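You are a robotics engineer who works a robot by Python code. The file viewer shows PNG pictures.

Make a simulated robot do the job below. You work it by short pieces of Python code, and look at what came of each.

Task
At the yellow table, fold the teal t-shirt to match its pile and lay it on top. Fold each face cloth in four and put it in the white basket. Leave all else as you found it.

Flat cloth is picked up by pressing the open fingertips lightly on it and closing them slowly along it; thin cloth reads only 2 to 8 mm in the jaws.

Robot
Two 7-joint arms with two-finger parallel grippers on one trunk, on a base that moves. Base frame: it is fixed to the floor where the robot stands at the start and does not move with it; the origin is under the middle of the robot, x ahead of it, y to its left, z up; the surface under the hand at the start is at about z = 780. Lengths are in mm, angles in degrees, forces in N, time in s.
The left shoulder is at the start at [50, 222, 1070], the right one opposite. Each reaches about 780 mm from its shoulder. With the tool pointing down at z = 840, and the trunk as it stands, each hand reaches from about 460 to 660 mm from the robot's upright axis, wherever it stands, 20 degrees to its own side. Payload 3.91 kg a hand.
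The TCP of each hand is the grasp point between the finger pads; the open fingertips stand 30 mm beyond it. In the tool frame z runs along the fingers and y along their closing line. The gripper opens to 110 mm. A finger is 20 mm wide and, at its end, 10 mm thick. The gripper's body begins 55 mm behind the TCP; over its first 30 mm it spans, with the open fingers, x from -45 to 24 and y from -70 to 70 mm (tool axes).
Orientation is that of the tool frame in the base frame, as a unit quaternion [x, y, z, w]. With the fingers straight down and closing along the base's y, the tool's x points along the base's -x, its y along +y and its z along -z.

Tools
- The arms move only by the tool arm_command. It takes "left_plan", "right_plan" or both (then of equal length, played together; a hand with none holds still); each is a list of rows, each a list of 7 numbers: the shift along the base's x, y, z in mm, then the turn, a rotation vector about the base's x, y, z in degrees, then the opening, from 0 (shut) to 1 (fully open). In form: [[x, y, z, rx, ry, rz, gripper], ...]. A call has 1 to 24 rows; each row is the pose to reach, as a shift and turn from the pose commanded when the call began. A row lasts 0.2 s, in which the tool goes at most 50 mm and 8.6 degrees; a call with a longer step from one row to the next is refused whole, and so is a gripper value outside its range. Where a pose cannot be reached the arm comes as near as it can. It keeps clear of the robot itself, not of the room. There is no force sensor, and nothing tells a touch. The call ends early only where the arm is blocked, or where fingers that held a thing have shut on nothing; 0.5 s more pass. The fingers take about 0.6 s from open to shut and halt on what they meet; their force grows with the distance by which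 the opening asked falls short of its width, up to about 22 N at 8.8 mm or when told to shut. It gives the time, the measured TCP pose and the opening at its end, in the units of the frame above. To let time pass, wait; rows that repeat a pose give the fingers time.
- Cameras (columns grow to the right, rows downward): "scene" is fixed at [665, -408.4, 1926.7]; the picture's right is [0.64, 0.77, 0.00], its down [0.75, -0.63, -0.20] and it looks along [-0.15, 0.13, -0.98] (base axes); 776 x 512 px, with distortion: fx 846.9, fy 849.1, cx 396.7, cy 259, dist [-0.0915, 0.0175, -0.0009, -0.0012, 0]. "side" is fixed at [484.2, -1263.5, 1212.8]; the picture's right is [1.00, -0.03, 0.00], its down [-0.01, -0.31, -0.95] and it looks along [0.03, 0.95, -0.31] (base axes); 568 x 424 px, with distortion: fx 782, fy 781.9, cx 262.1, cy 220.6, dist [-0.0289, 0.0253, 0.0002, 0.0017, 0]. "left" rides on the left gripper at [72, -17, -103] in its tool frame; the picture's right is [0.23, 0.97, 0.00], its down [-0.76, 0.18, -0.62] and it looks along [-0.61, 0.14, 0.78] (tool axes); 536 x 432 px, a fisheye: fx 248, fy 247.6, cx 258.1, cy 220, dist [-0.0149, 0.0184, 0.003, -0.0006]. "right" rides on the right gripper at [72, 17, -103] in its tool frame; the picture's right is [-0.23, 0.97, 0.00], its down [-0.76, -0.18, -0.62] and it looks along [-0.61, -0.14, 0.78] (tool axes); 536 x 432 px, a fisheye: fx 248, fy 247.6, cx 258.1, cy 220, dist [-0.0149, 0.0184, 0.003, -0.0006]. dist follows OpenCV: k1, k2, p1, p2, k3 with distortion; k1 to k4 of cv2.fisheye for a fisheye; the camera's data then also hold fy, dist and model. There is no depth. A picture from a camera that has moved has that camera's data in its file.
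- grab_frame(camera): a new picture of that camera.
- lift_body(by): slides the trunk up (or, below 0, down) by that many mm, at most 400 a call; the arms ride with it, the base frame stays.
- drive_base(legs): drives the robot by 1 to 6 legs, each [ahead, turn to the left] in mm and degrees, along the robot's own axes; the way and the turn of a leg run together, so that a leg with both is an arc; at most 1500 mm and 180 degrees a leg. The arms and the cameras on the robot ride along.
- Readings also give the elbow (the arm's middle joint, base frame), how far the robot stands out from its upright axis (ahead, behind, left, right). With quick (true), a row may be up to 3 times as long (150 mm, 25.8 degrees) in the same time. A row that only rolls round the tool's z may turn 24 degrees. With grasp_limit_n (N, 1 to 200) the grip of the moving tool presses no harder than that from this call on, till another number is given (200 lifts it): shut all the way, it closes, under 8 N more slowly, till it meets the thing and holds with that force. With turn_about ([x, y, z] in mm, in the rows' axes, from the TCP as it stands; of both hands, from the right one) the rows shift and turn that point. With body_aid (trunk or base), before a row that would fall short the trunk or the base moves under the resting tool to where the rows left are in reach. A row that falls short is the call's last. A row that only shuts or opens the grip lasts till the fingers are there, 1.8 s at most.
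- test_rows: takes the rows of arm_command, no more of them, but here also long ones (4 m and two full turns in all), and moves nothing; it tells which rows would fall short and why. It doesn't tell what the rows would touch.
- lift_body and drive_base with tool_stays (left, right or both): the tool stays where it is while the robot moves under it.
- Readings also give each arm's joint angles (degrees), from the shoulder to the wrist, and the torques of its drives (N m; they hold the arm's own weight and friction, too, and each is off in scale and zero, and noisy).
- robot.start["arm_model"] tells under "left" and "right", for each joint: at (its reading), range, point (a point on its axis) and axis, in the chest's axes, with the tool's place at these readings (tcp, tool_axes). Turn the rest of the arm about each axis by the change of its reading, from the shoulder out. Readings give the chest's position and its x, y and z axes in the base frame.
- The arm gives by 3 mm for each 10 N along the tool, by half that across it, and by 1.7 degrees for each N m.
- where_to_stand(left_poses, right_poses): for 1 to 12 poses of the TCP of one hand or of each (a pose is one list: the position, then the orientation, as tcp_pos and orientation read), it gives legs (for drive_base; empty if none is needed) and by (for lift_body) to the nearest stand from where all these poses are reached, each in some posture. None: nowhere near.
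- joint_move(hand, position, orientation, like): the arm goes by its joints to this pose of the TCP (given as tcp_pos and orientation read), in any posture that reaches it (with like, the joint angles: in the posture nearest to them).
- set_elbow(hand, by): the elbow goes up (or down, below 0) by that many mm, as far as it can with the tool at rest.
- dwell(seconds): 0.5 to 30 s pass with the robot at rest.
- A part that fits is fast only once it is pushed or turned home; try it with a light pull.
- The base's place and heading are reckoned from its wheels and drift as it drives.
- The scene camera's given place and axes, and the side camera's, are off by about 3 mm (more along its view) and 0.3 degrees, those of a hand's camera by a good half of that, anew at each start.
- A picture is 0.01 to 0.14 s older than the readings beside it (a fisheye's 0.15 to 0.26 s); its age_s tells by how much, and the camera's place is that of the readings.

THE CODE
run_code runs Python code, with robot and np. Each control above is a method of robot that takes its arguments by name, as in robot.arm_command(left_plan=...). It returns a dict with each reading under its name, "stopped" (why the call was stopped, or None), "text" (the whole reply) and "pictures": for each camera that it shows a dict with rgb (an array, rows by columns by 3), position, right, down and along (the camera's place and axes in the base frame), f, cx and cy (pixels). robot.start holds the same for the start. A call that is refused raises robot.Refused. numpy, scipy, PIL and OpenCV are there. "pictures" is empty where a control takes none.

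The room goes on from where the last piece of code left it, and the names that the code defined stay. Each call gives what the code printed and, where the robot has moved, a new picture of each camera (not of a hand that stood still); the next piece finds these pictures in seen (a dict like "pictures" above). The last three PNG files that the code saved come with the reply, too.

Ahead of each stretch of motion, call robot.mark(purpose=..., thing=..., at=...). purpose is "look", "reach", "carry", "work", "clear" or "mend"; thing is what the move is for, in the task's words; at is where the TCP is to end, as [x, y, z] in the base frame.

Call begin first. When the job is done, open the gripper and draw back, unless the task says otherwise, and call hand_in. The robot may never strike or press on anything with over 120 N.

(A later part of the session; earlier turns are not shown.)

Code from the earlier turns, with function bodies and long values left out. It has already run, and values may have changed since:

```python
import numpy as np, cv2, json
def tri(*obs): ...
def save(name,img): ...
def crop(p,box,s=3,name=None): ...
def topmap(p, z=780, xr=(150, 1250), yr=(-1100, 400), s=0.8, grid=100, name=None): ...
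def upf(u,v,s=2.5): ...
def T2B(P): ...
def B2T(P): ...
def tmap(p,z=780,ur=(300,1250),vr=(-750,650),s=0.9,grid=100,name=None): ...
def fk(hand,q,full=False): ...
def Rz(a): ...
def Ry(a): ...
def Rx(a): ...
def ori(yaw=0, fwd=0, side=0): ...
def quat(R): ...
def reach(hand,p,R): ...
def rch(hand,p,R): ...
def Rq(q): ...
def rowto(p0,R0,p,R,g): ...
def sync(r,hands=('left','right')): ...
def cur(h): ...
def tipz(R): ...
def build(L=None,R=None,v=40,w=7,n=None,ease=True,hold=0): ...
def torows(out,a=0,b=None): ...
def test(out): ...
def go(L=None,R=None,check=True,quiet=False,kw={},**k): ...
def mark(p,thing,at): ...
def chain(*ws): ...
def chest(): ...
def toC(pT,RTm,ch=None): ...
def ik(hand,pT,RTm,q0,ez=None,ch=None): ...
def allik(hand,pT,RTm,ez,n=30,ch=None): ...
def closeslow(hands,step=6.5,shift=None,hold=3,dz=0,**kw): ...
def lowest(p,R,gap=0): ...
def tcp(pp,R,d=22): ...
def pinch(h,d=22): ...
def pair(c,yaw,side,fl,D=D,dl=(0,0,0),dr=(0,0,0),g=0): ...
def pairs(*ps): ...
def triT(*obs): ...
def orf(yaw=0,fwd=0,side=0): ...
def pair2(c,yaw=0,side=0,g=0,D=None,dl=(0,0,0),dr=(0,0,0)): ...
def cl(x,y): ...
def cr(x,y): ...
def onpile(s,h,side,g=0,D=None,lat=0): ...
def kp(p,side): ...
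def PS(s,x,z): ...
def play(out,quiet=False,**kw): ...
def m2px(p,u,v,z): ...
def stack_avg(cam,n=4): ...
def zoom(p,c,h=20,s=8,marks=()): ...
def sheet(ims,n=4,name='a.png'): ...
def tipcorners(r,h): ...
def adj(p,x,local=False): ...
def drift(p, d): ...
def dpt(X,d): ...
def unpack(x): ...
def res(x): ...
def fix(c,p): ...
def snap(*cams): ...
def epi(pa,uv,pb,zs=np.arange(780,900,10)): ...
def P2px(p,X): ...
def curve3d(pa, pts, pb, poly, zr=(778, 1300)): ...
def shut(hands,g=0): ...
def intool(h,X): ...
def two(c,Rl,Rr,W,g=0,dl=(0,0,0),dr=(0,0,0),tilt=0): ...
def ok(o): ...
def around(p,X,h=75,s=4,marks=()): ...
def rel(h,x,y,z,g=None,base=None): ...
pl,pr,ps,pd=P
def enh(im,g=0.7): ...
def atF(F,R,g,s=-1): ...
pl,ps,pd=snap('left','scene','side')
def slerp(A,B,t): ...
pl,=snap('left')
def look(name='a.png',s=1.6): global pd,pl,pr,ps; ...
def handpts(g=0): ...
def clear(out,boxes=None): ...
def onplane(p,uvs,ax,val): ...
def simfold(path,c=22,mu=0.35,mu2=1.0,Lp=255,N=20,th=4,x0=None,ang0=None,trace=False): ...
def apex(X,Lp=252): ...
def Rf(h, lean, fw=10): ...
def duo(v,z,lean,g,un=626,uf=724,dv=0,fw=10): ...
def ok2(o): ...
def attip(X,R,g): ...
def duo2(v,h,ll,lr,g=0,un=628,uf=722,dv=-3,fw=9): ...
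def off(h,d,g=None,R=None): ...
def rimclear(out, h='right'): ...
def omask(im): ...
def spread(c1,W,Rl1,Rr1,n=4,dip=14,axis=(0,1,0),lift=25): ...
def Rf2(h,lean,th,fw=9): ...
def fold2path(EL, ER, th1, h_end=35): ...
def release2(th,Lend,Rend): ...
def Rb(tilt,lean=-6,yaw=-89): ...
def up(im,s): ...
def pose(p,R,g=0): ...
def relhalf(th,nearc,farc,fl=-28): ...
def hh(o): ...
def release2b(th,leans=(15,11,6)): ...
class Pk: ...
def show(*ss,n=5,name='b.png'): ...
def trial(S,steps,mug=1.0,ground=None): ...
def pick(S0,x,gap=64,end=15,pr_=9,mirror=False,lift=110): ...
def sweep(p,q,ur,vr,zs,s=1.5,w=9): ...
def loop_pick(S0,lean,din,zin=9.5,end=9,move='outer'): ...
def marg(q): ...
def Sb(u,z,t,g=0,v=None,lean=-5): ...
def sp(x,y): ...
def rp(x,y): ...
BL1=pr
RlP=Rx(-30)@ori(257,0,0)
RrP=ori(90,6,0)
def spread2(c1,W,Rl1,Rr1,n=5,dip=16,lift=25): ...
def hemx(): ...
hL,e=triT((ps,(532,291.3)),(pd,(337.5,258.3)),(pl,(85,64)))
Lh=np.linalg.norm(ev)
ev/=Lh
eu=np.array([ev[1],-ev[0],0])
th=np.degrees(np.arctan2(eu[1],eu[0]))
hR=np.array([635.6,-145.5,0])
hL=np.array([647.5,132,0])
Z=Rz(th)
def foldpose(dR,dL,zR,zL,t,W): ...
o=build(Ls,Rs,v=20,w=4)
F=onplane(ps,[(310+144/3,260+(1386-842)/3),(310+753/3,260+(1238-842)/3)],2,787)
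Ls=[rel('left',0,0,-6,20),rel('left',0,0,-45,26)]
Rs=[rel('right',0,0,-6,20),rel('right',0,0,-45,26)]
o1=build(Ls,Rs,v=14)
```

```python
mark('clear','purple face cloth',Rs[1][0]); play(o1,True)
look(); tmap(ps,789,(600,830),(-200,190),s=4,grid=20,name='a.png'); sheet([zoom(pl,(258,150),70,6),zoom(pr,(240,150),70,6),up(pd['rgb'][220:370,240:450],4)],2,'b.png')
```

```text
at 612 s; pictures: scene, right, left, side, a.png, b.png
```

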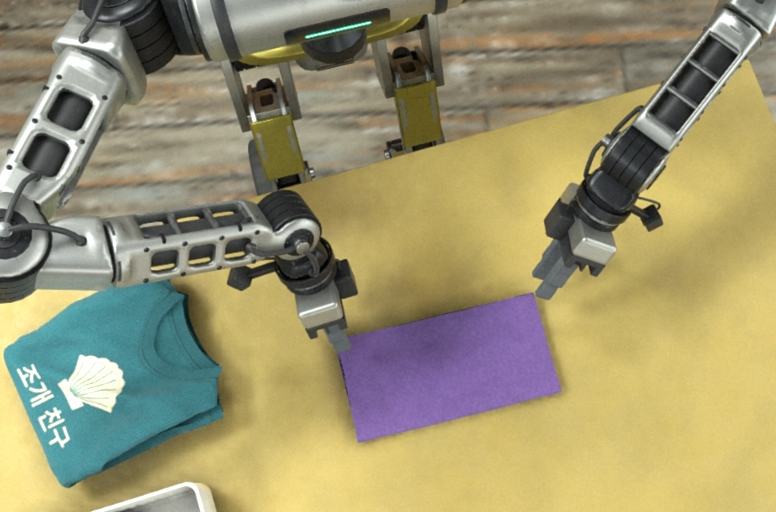

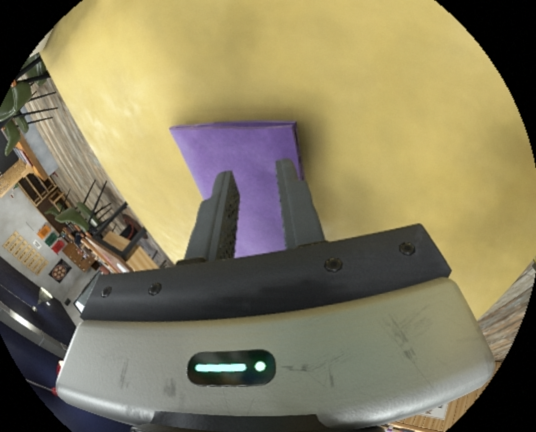

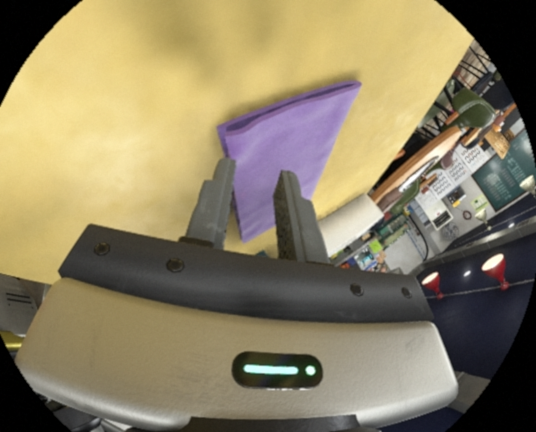

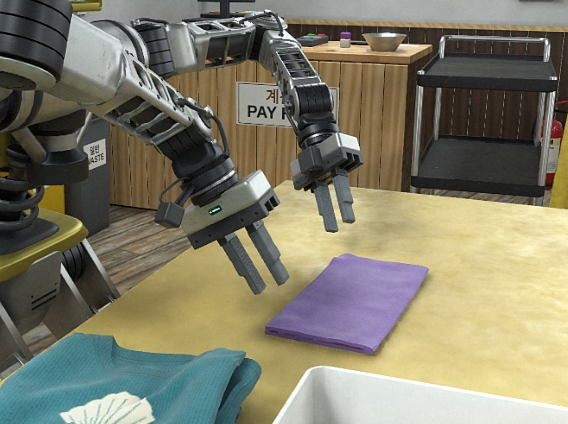

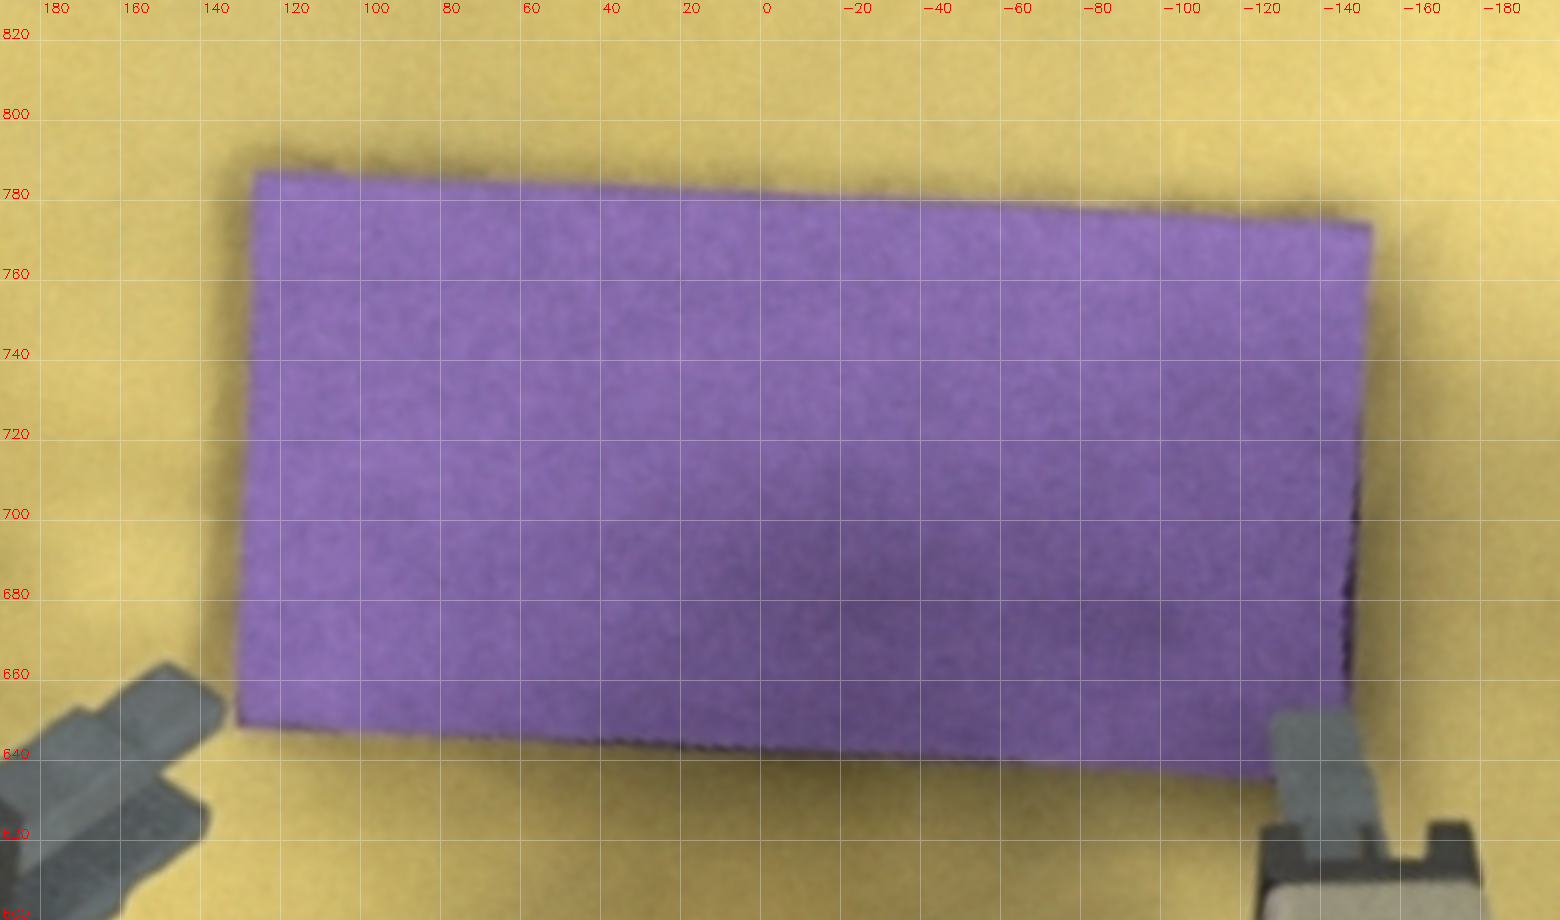

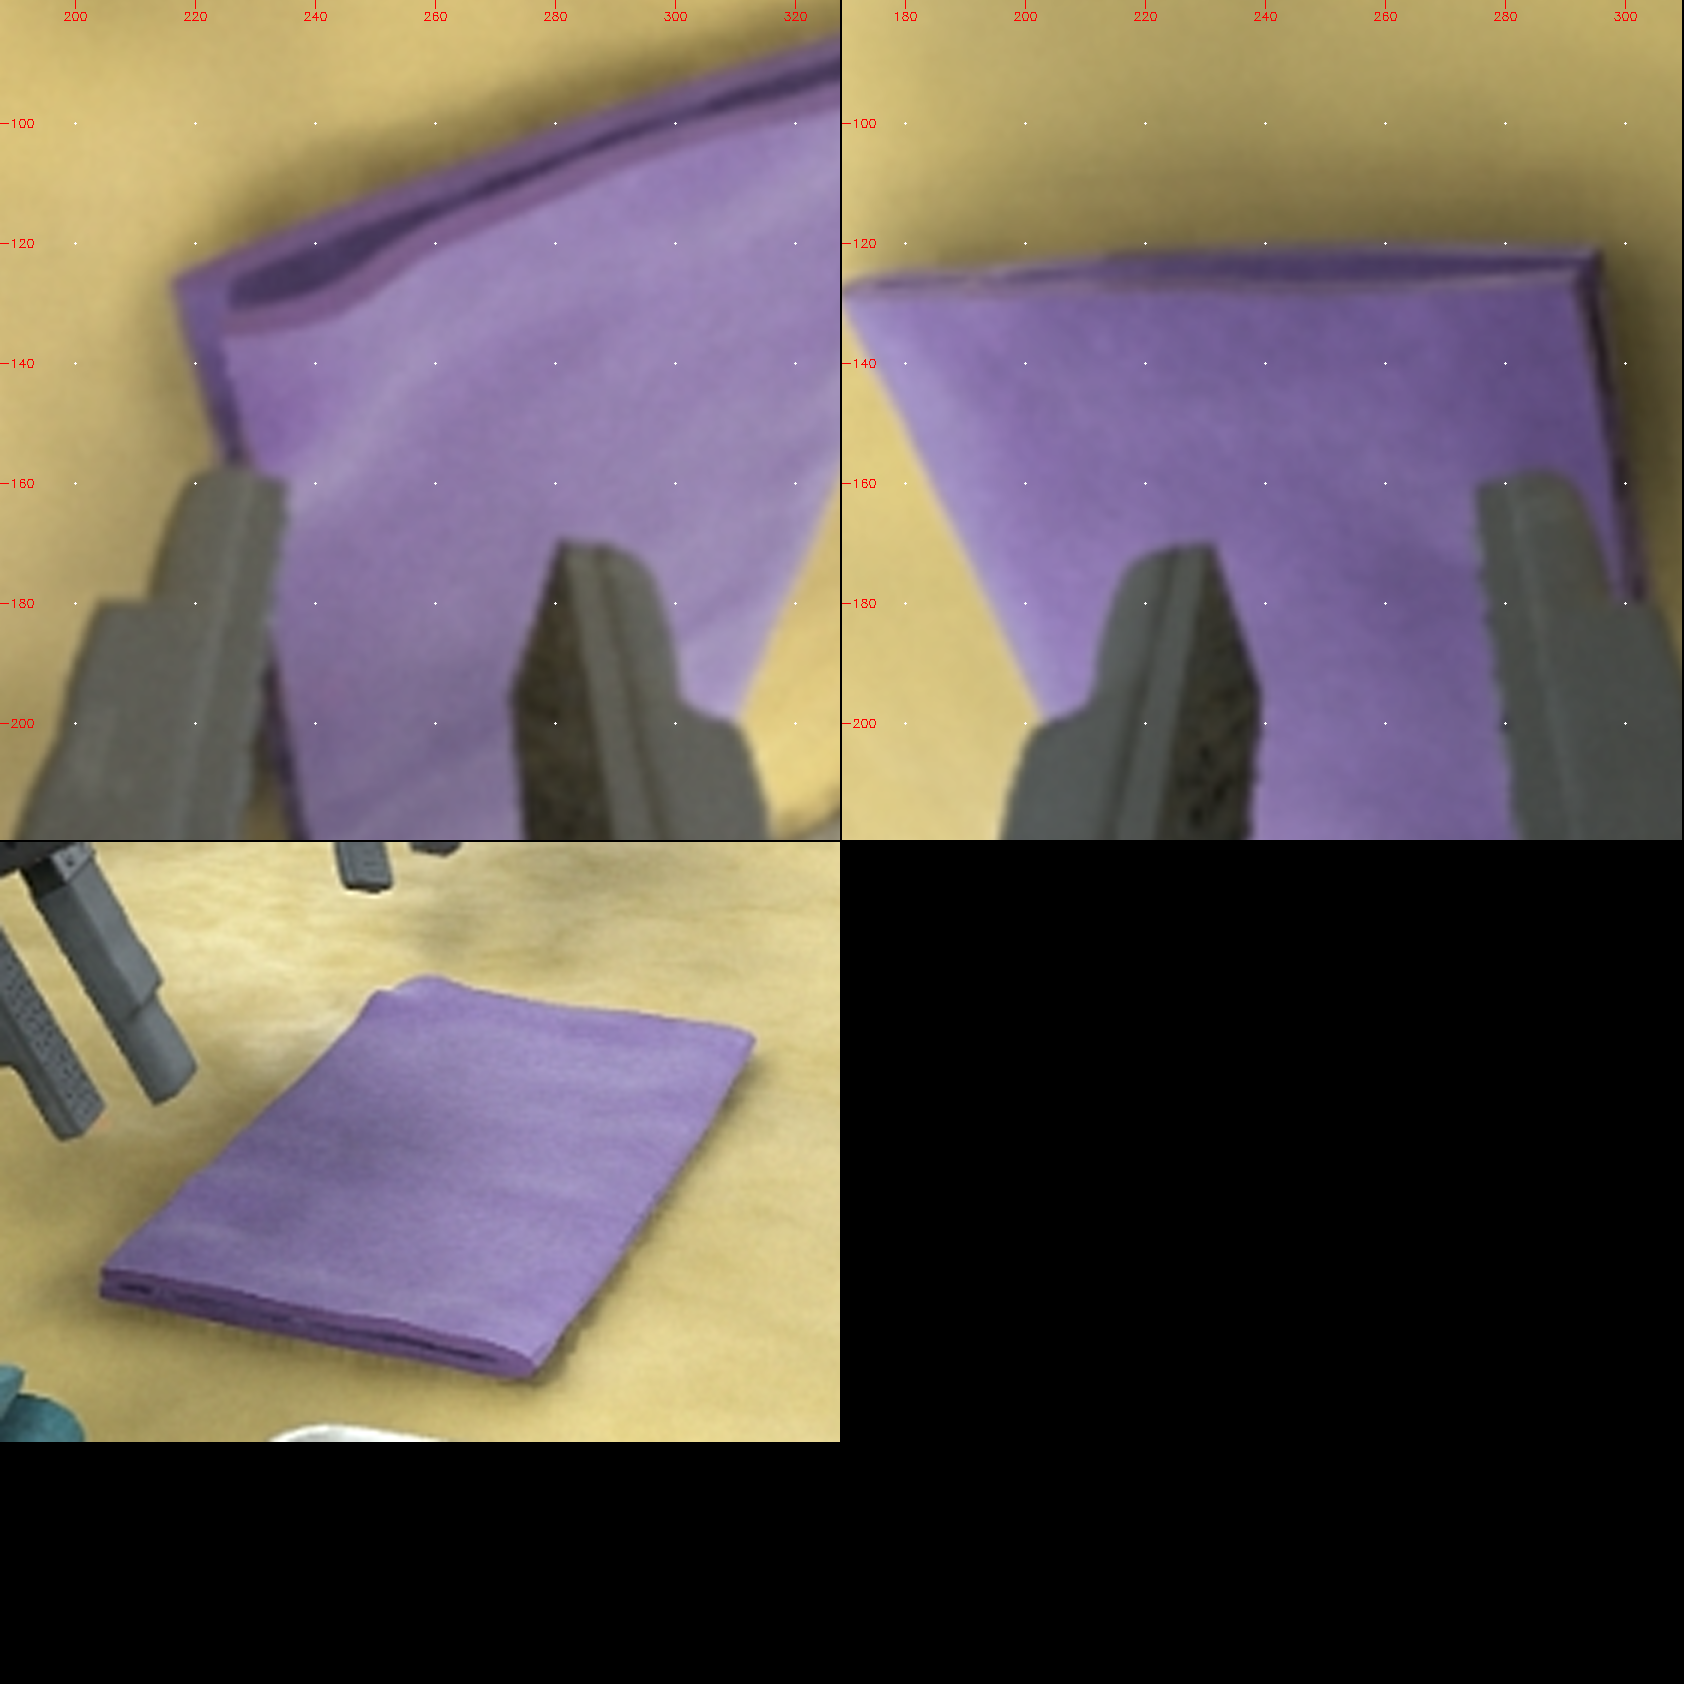

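```python
th2=-2.7; HR=ori(th2,5,0); Z=Rz(th2); cP=np.array([711.3,-11,785.5])-2*Z[:,0]-3*Z[:,1]; print(cP)
Rr=cur('right')[1]; pL,Al,_=cur('left'); Lp=Ry(-14)@Rx(-26)@ori(245,0,0)
Ls=[(np.array([630,200,910.]),slerp(Al,Lp,.5),45),(np.array([624,245,945.]),slerp(Al,Lp,.92),66),(np.array([623,252,950.]),Lp,70)]
Rs=[(np.array([664,-85,885.]),slerp(Rr,HR,.55),38),attip(cP+[-1,-.5,26],HR,47),attip(cP,HR,47)]
o=build(Ls,Rs,v=28,w=7.5); print(ok2(o),clear(o),hh(o),len(o['left']))
if ok2(o)[0]:
    mark('reach','purple face cloth',Rs[-1][0]); play(o,True)
    closeslow(['right'],hold=0)
    look(); sheet([up(pd['rgb'][210:380,240:450],4.3),up(pr['rgb'][:280,120:400],2.8)],2,'a.png')
```

```text
[709.1609009  -13.90245672 785.5       ]
(True, '18 rows: every row is in reach') {'left': {'tipz': 822, 'bodyz': 855, 'pile': 407, 'basket': 477}, 'right': {'tipz': 785, 'bodyz': 868, 'pile': 84, 'basket': 201}} 149 18
t=618.6 stopped=None
left: T[622.2 252.4 950.4] err[-0.8  0.4  0.4] z[ 0.22 -0.44 -0.87] y[ 0.83 -0.38  0.4 ] gap 68.7 q[116.9, 87.3, -108.3, 118.8, -69.8, 71.4, 93.4] elb[ 331.  477. 1079.] tq[6.8, -4.5, 6.74, -0.37, 0.24, -0.07, -0.17]
right: T[706.4 -14.  817.1] err[-0.2 -0.3  1.7] z[ 0.09  0.   -1.  ] y[0.05 1.   0.  ] gap 8.4 q[93.1, 2.7, -107.0, 75.3, 92.4, -72.8, 73.3] elb[ 573. -267. 1080.] tq[12.38, 0.85, 3.83, -0.26, 0.01, 0.07, -0.02]
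base T[234.7 -39.9] hd -2.2 chest z 1070.2
at 619 s; pictures: scene, right, left, side, a.png
```

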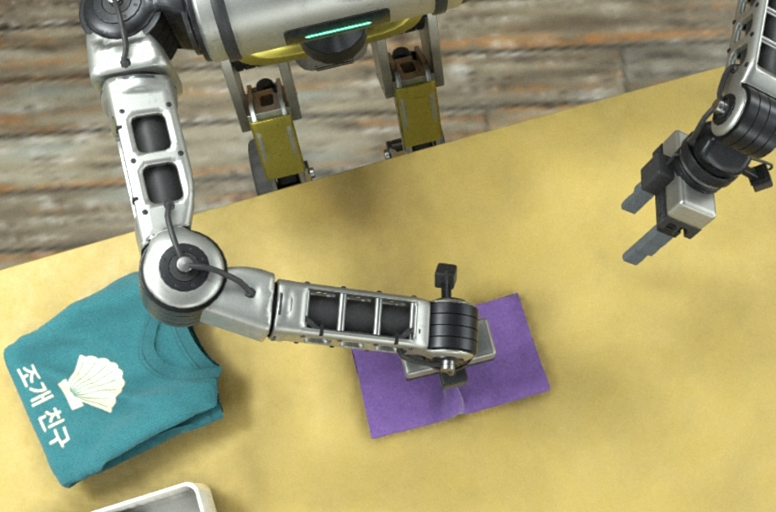

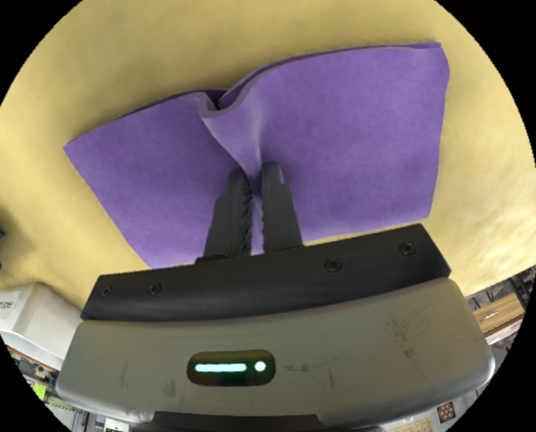

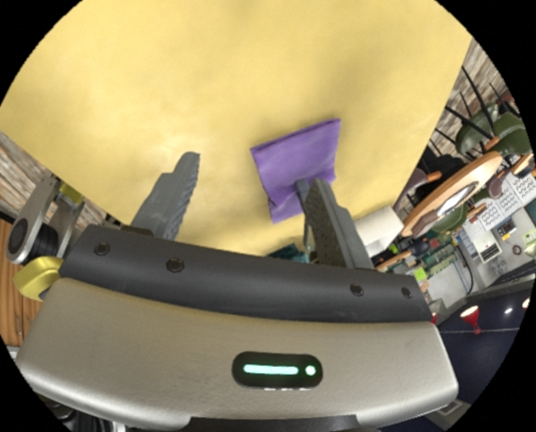

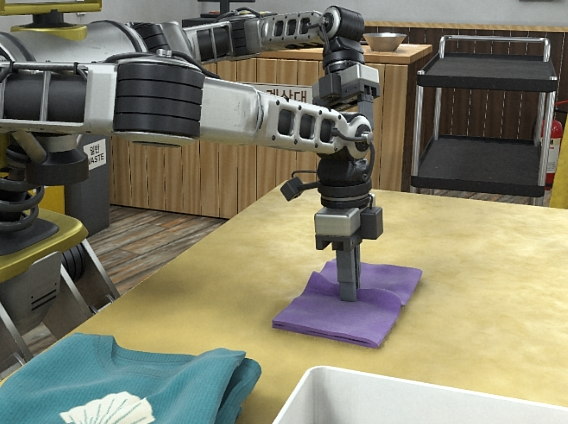

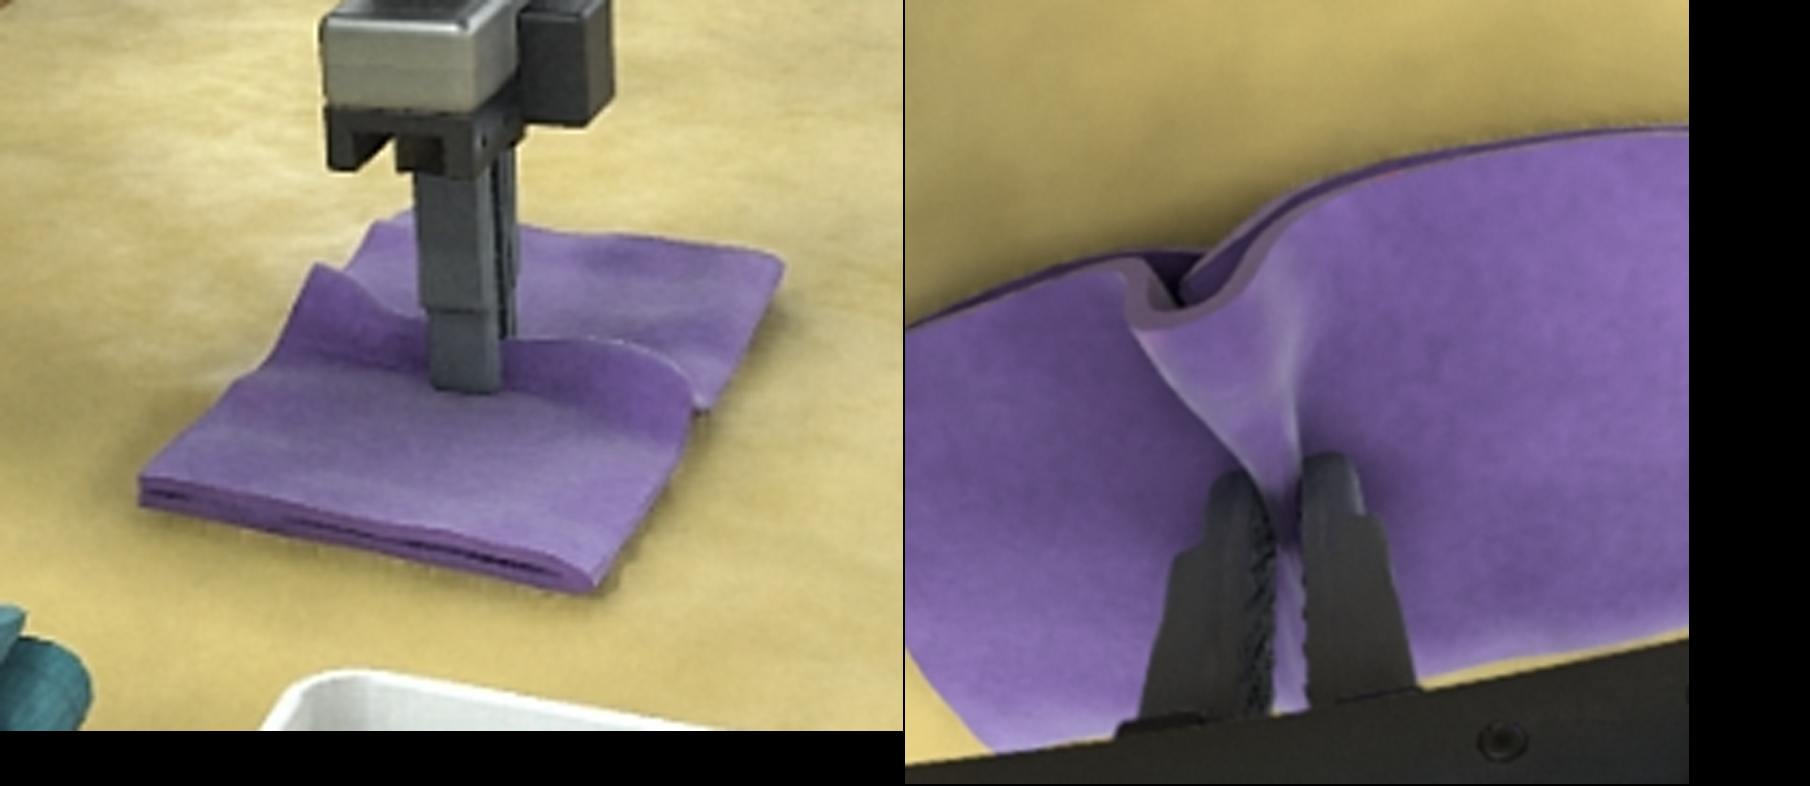

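```python
Rs=[attip([cP[0],cP[1],862],HR,0)]
mark('work','purple face cloth',Rs[-1][0]); go(None,Rs,v=20,n=5)
look(); sheet([up(pd['rgb'][190:380,240:450],4.3),up(pr['rgb'][:280,110:410],2.8)],2,'a.png')
```

```text
5 rows: every row is in reach
t=620.0 stopped=None
left: T[622.8 252.4 950. ] err[-0.2  0.4  0. ] z[ 0.22 -0.44 -0.87] y[ 0.83 -0.38  0.4 ] gap 68.7 q[118.6, 87.3, -110.4, 118.8, -69.9, 71.0, 93.3] elb[ 331.  477. 1081.] tq[6.7, -5.63, 6.69, -0.27, 0.2, -0.07, -0.13]
right: T[706.1 -14.5 892.2] err[-0.4 -0.7  0.3] z[ 0.09 -0.   -1.  ] y[0.05 1.   0.  ] gap 8.1 q[100.2, 3.9, -102.2, 76.8, 97.9, -79.7, 72.2] elb[ 568. -273. 1120.] tq[14.71, 0.78, 5.69, -1.26, 0.0, 0.03, -0.08]
base T[234.7 -39.9] hd -2.2 chest z 1071.6
at 620 s; pictures: scene, right, side, a.png
```

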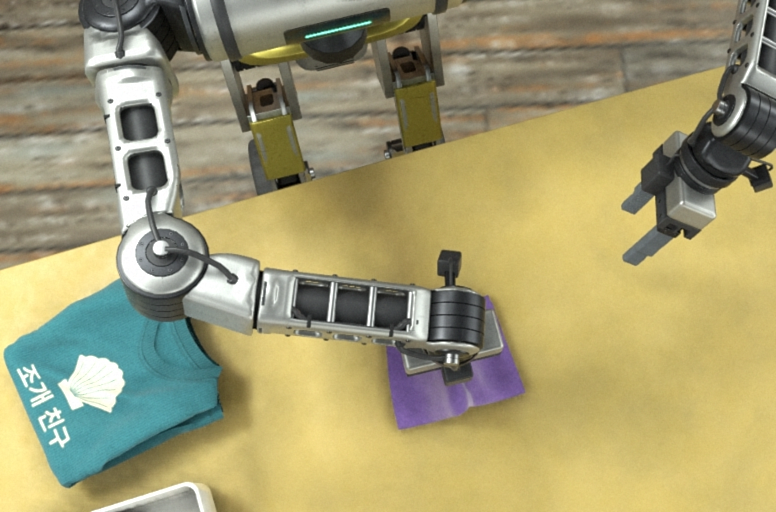

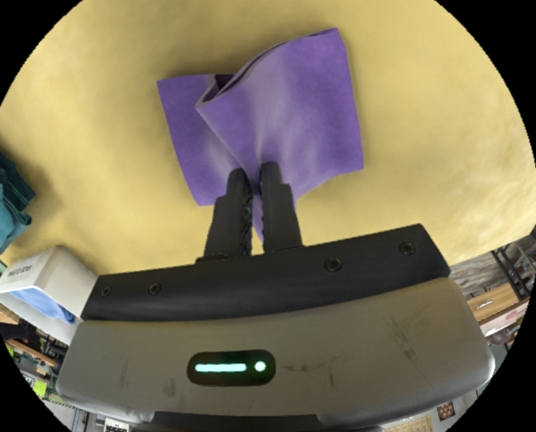

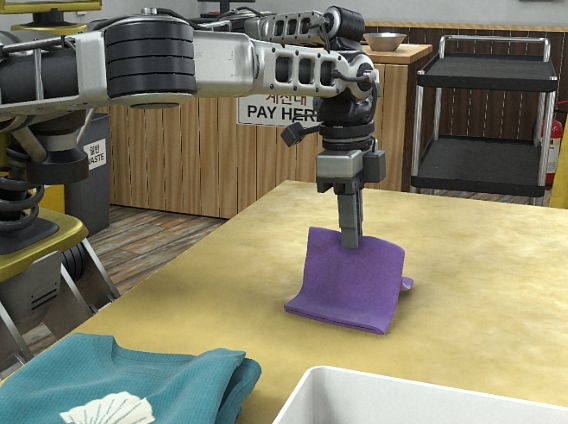

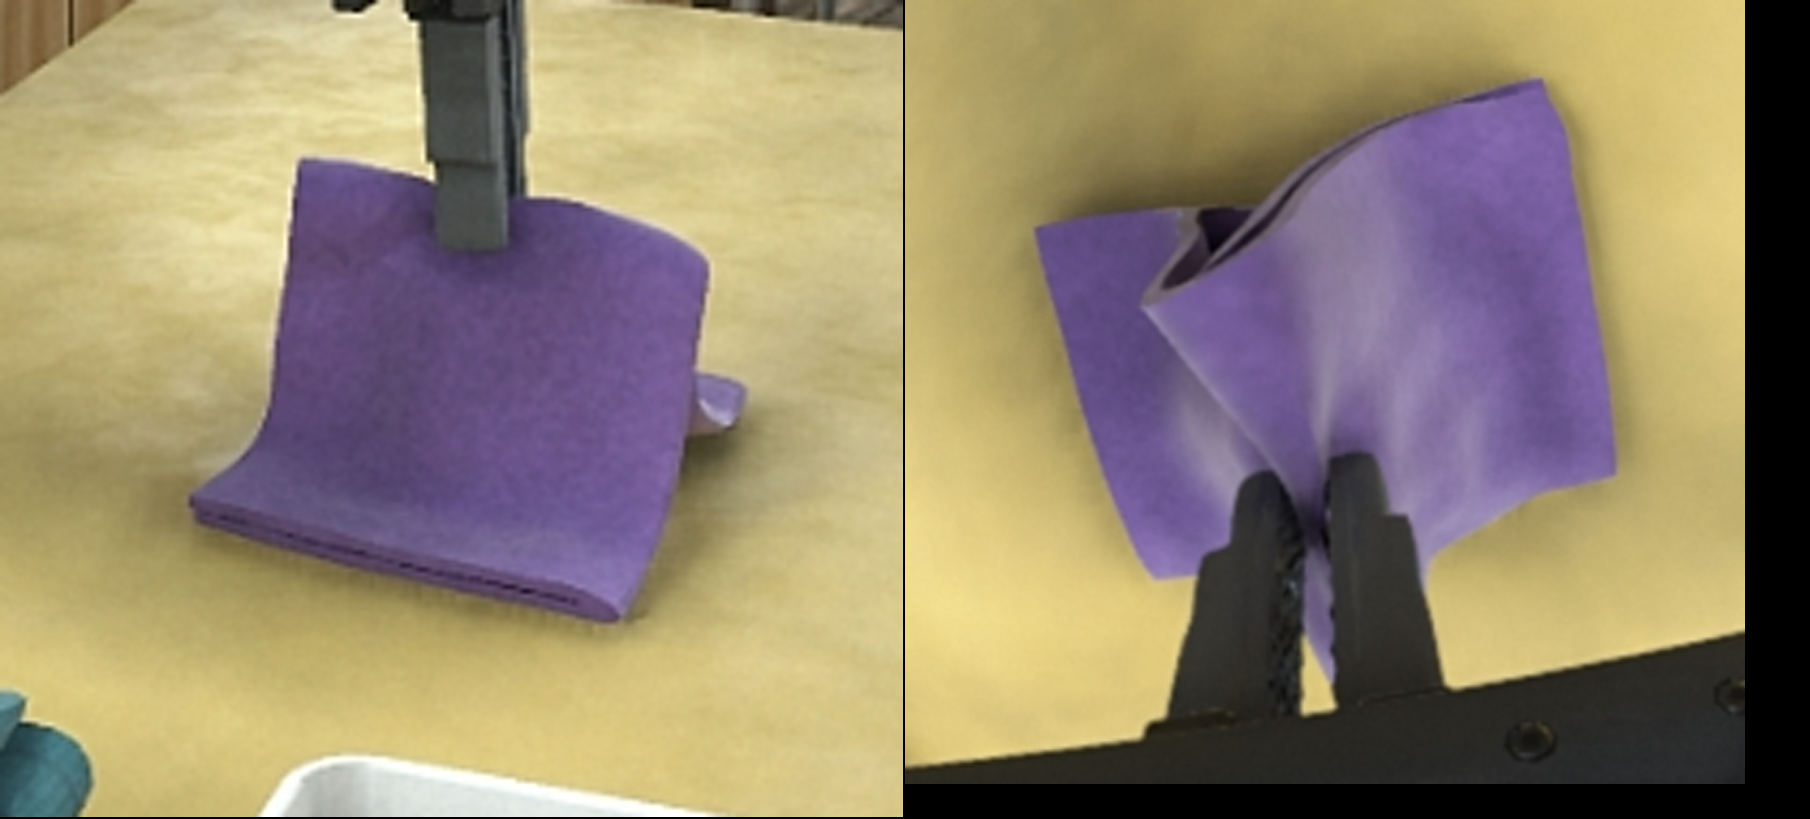

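```python
Rs=[attip((710,-17,925),HR,0),attip((720,-62,975),ori(-19,5,0),0),attip((748,-200,1008),ori(-56,5,0),0),attip((760,-300,1014),Rb(2,-5,-81),0)]
o=build(None,Rs,v=26,w=5.5); print(ok2(o),clear(o),len(o['right']))
mark('carry','purple face cloth',Rs[-1][0]); play(o)
look(); sheet([up(pd['rgb'][150:380,230:420],5),up(pr['rgb'][30:260,160:340],5)],2,'a.png')
```

```text
(True, '19 rows: every row is in reach') {'right': {'tipz': 875, 'bodyz': 958, 'pile': 157, 'basket': 147}} 19
t=624.3 stopped=None
left: T[622.8 252.3 950. ] err[-0.2  0.3  0. ] z[ 0.22 -0.44 -0.87] y[ 0.83 -0.38  0.4 ] gap 68.7 q[118.7, 87.3, -110.4, 118.8, -69.8, 71.1, 93.3] elb[ 331.  477. 1081.] tq[7.59, -5.29, 6.51, -0.35, 0.2, -0.07, -0.18]
right: T[ 759.2 -298.1 1043.8] err[ 0.2 -0.7 -0.1] z[ 0.03 -0.08 -1.  ] y[0.99 0.16 0.02] gap 7.8 q[117.9, 33.0, -106.7, 68.8, 106.7, -98.6, 112.2] elb[ 501. -416. 1187.] tq[14.46, -1.08, 4.97, -1.86, 0.0, -0.05, 0.07]
base T[234.7 -39.9] hd -2.2 chest z 1070.9
at 624 s; pictures: scene, right, side, a.png
```

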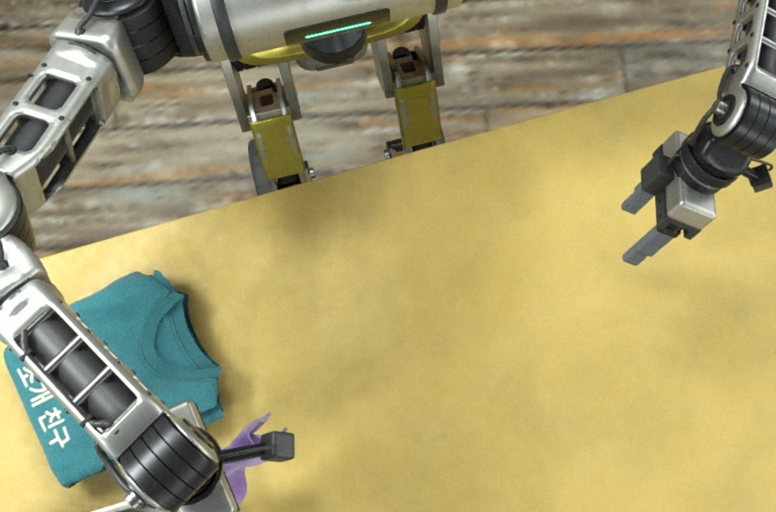

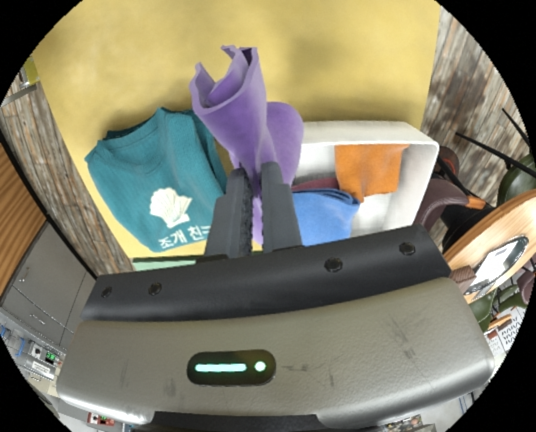

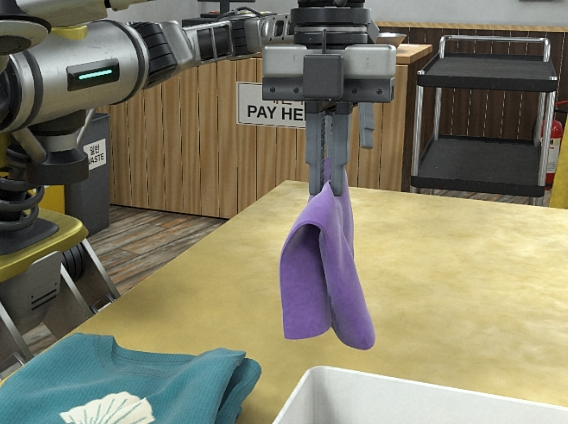

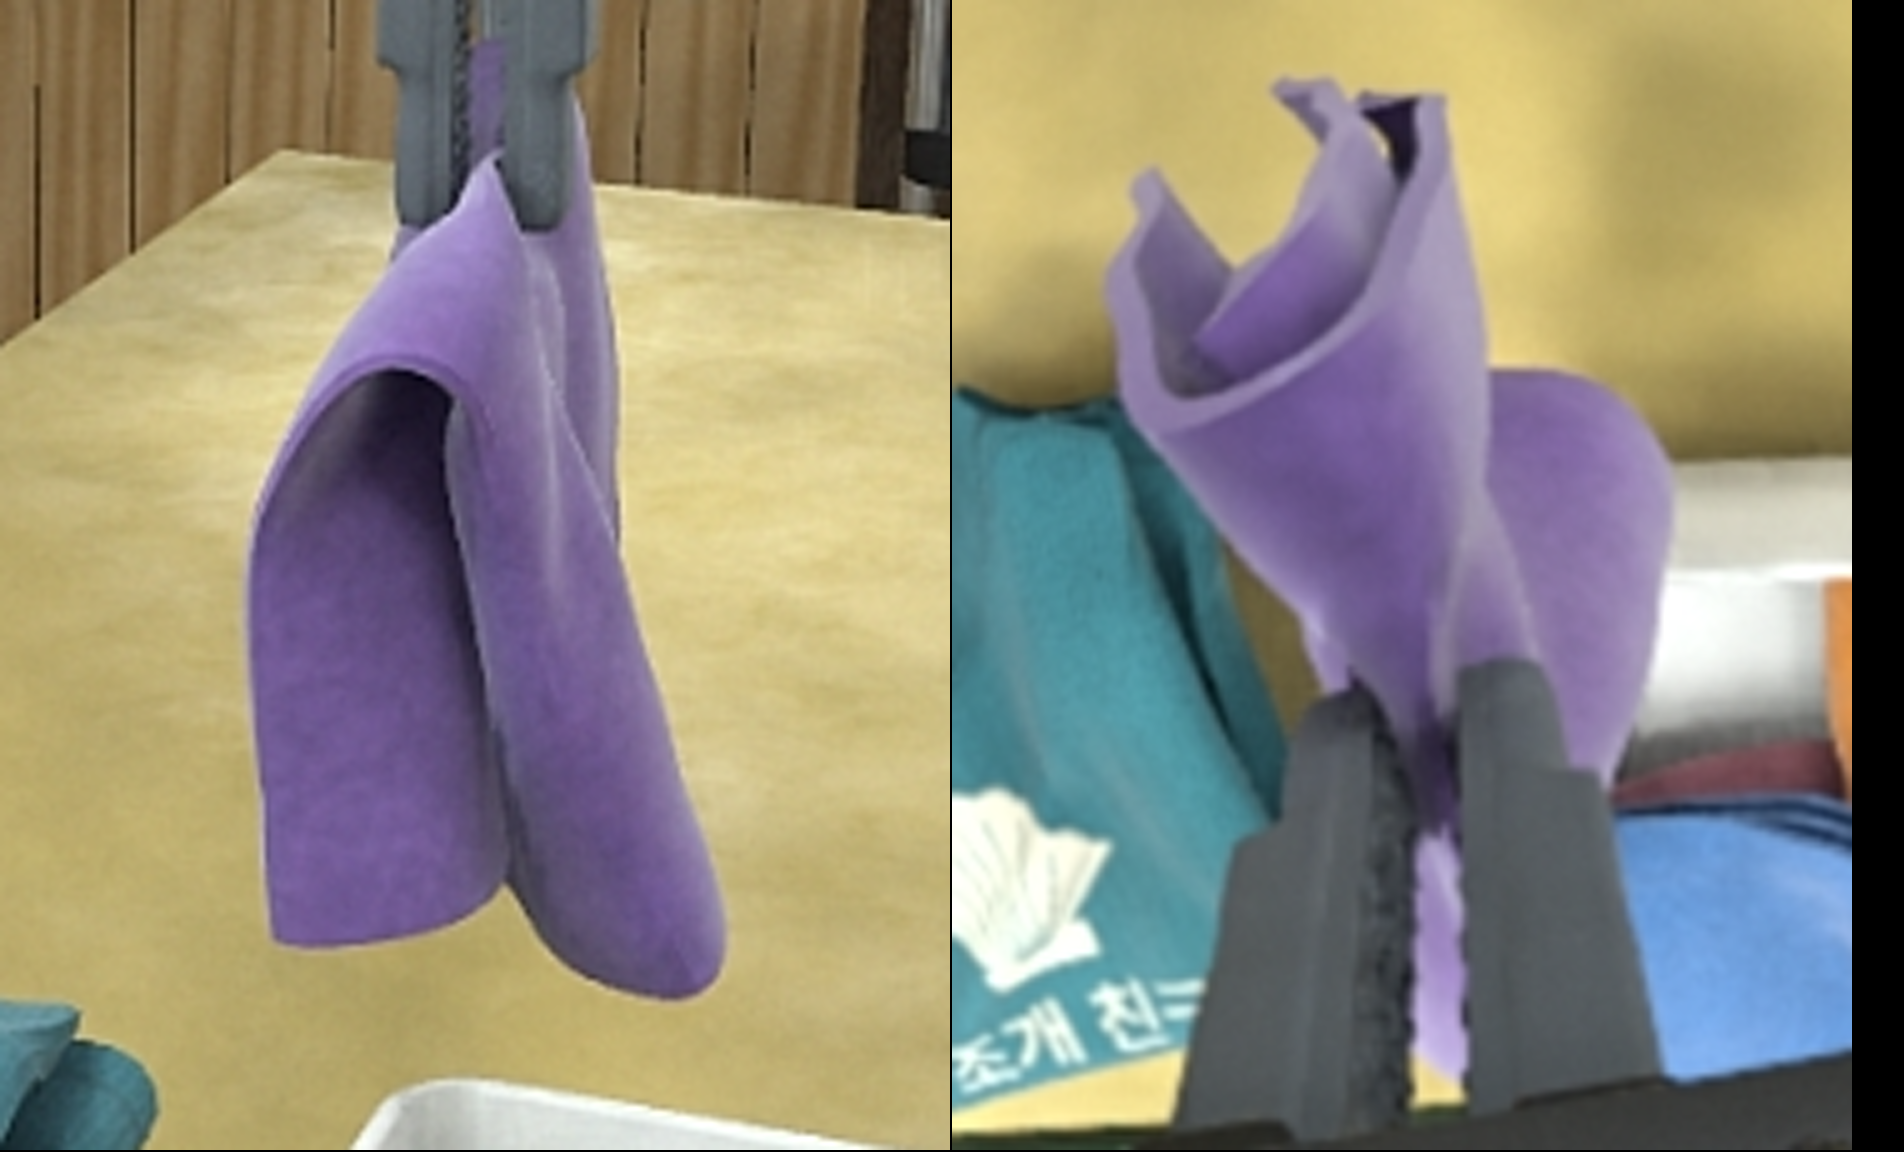

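```python
print('bulge',triT((pd,(375,338)),(pr,(303,132))),triT((pd,(368,349)),(pr,(298,112))))
print('trail corner',[onplane(pd,[(284,338)],1,v)[0].round() for v in (-350,-330,-310)])
print('ridge end',[onplane(pd,[(308,223)],1,v)[0].round() for v in (-360,-350)])
print('hem corners',triT((ps,(270,412)),(pr,(198,64))),triT((ps,(287,428)),(pr,(225,47))))
sheet([zoom(ps,(255,455),55,8),zoom(pr,(325,215),55,8),zoom(BL1,(210,100),55,8)],2,'a.png')
```

```text
bulge (array([ 813.5, -326.1,  891.4]), [[0.2, -0.0], [-0.2, 0.1]]) (array([ 807.8, -310. ,  871.6]), [[4.3, -0.1], [-3.4, 0.9]])
trail corner [array([ 734., -350.,  888.]), array([ 727., -330.,  877.]), array([ 720., -310.,  866.])]
ridge end [array([ 758., -360., 1005.]), array([ 755., -350., 1001.])]
hem corners (array([ 709.2, -243. ,  874.4]), [[-0.0, 0.1], [0.0, 0.0]]) (array([ 733.6, -231.9,  831.7]), [[1.1, 1.0], [-1.2, 1.0]])
at 624 s; pictures: a.png
```

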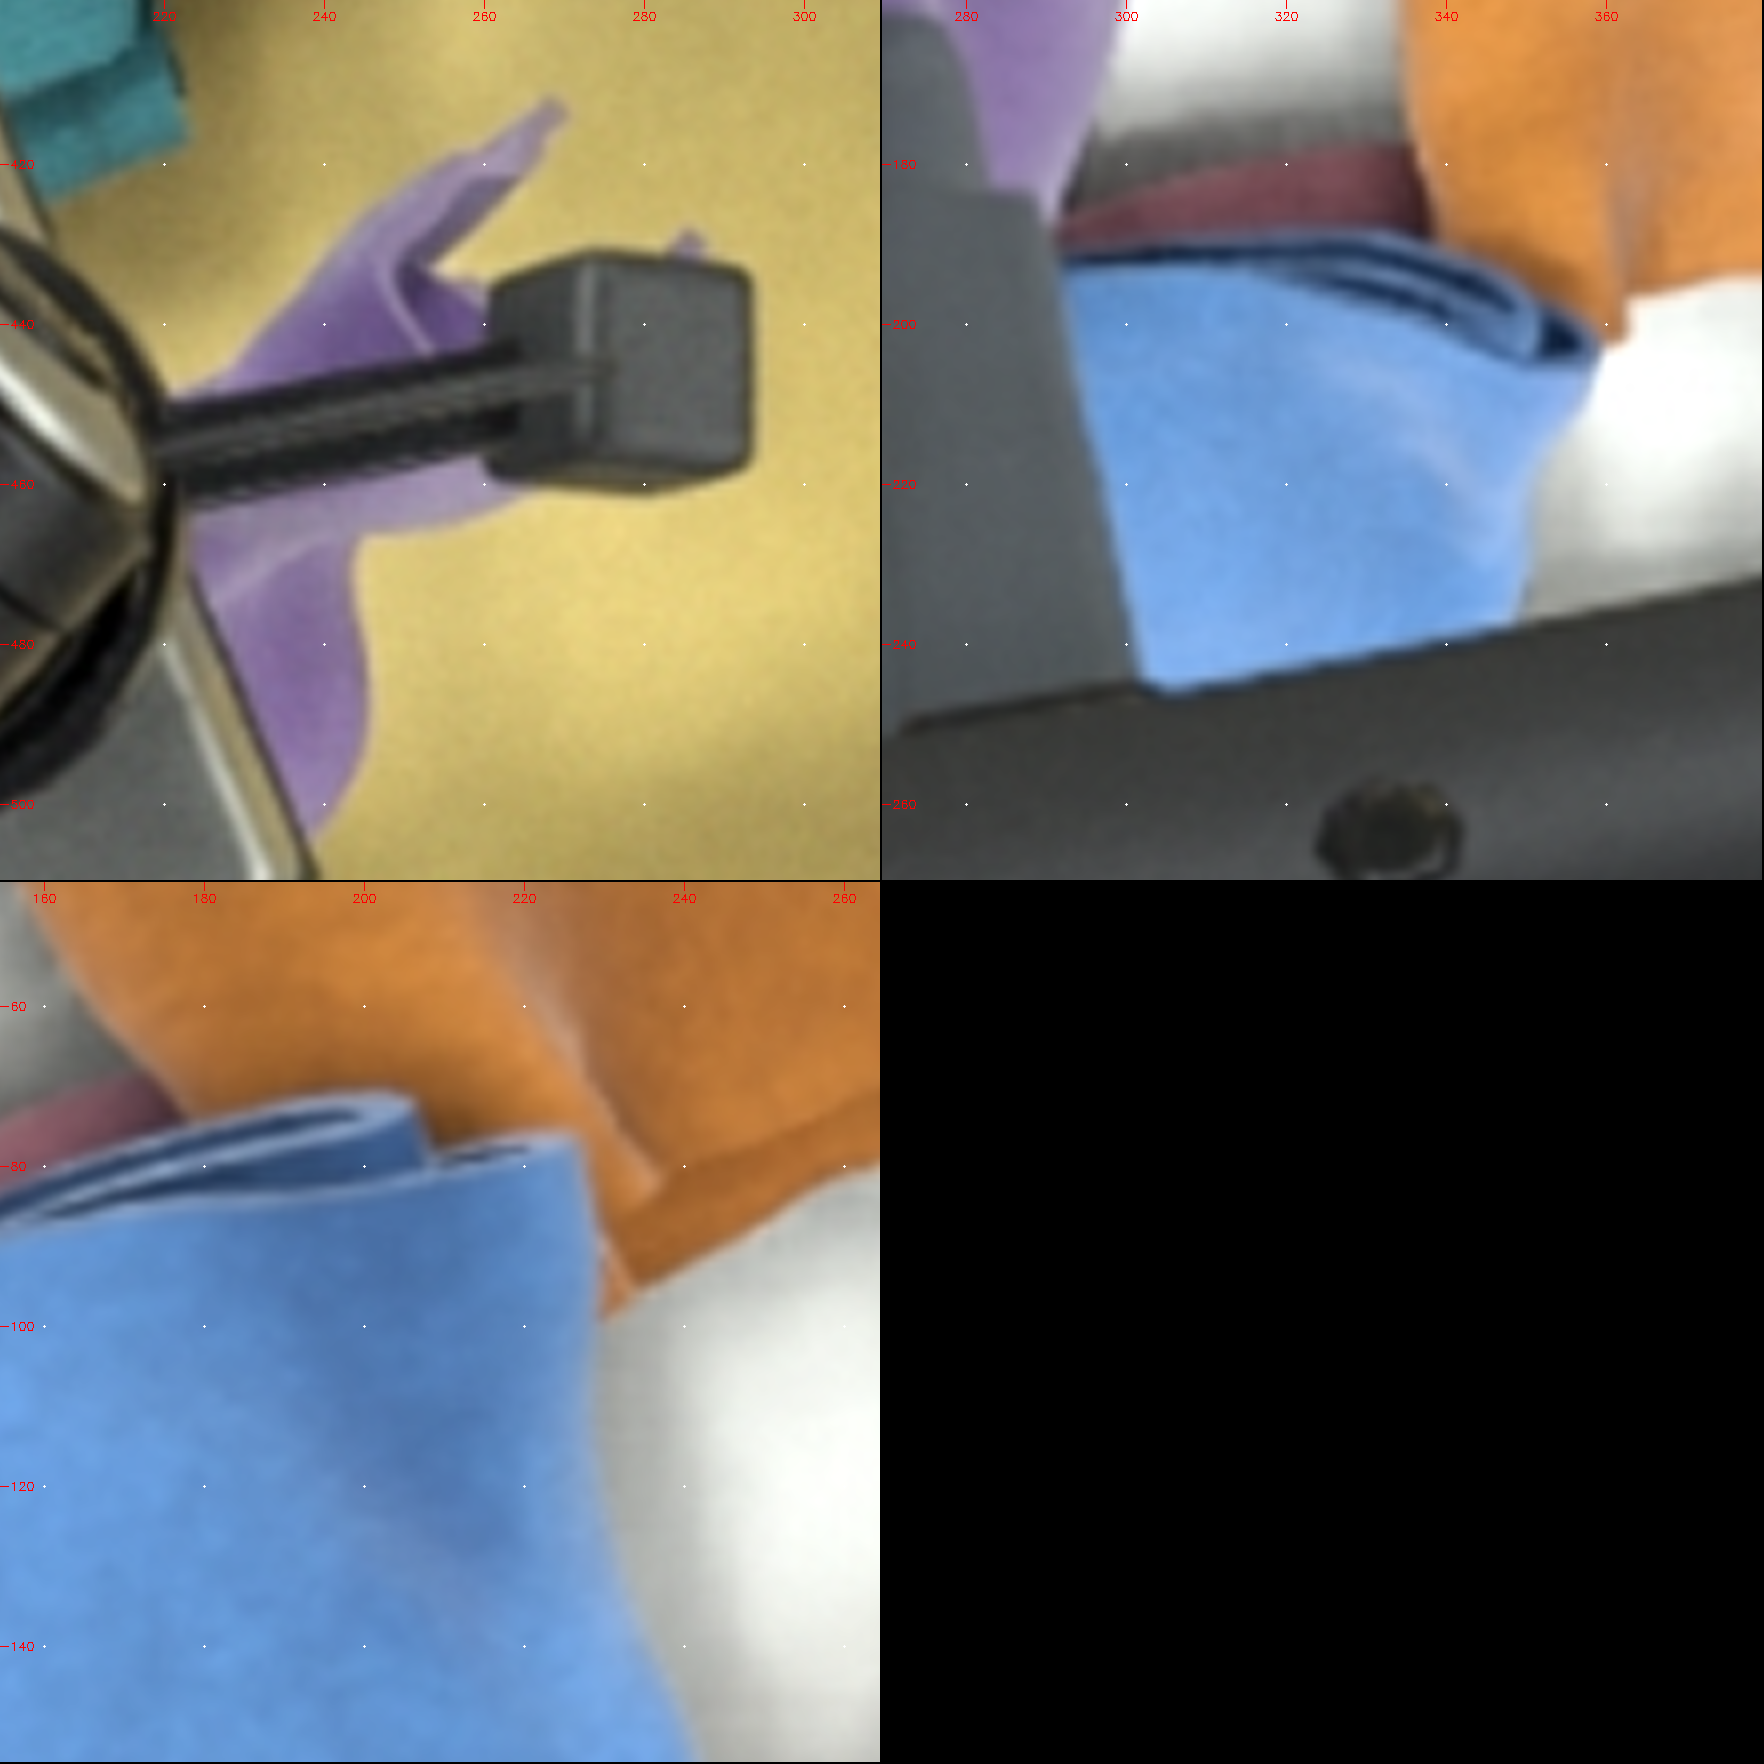

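```python
print('blue outer loop',triT((pr,(358,204.5)),(BL1,(226.5,77))),'inner',triT((pr,(351.5,202)),(BL1,(206,73))))
print(P2px(pd,np.array([[709,-243,874],[733.6,-232,831.]])).round())
print([onplane(BL1,[uv],2,z)[0].round().tolist() for uv,z in (((66,130),826),((133,259),830),((246,190),830),((57,149),812))])
vb=-524
Rs=[attip((738,-410,1014),Rb(0,-5,-86),0),Sb(716,1004,0,v=vb+14),Sb(740,988,3),Sb(790,972,11),Sb(826,948,17)]
o=build(None,Rs,v=19,w=5); print(ok2(o),clear(o),rimclear(o),len(o['right']))
for b in o['right']: print((b[0]+30*b[1][:,2]).round(),end=' ')
```

```text
blue outer loop (array([ 922.9, -473.6,  851.8]), [[1.1, 0.1], [-2.4, 0.9]]) inner (array([ 908.1, -465.7,  853.1]), [[0.6, -0.0], [-1.2, 0.6]])
[[296. 303.]
 [320. 339.]]
[[795.0, -467.0, 826.0], [787.0, -610.0, 830.0], [929.0, -599.0, 830.0], [777.0, -478.0, 812.0]]
(True, '20 rows: every row is in reach') {'right': {'tipz': 944, 'bodyz': 1006, 'pile': 117, 'basket': 72}} 81 20
[ 758. -309. 1014.] [ 755. -327. 1014.] [ 751. -344. 1014.] [ 748. -362. 1014.] [ 744. -379. 1014.] [ 741. -397. 1014.] [ 737. -415. 1014.] [ 732. -434. 1013.] [ 727. -453. 1012.] [ 723. -473. 1011.] [ 719. -490. 1008.] [ 716. -505. 1006.] [ 720. -516. 1000.] [ 737. -524.  990.] [ 754. -524.  983.] [ 773. -524.  978.] [ 792. -524.  971.] [ 808. -524.  962.] [ 820. -524.  953.] [ 826. -524.  948.]
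at 626 s; pictures: scene, side
```

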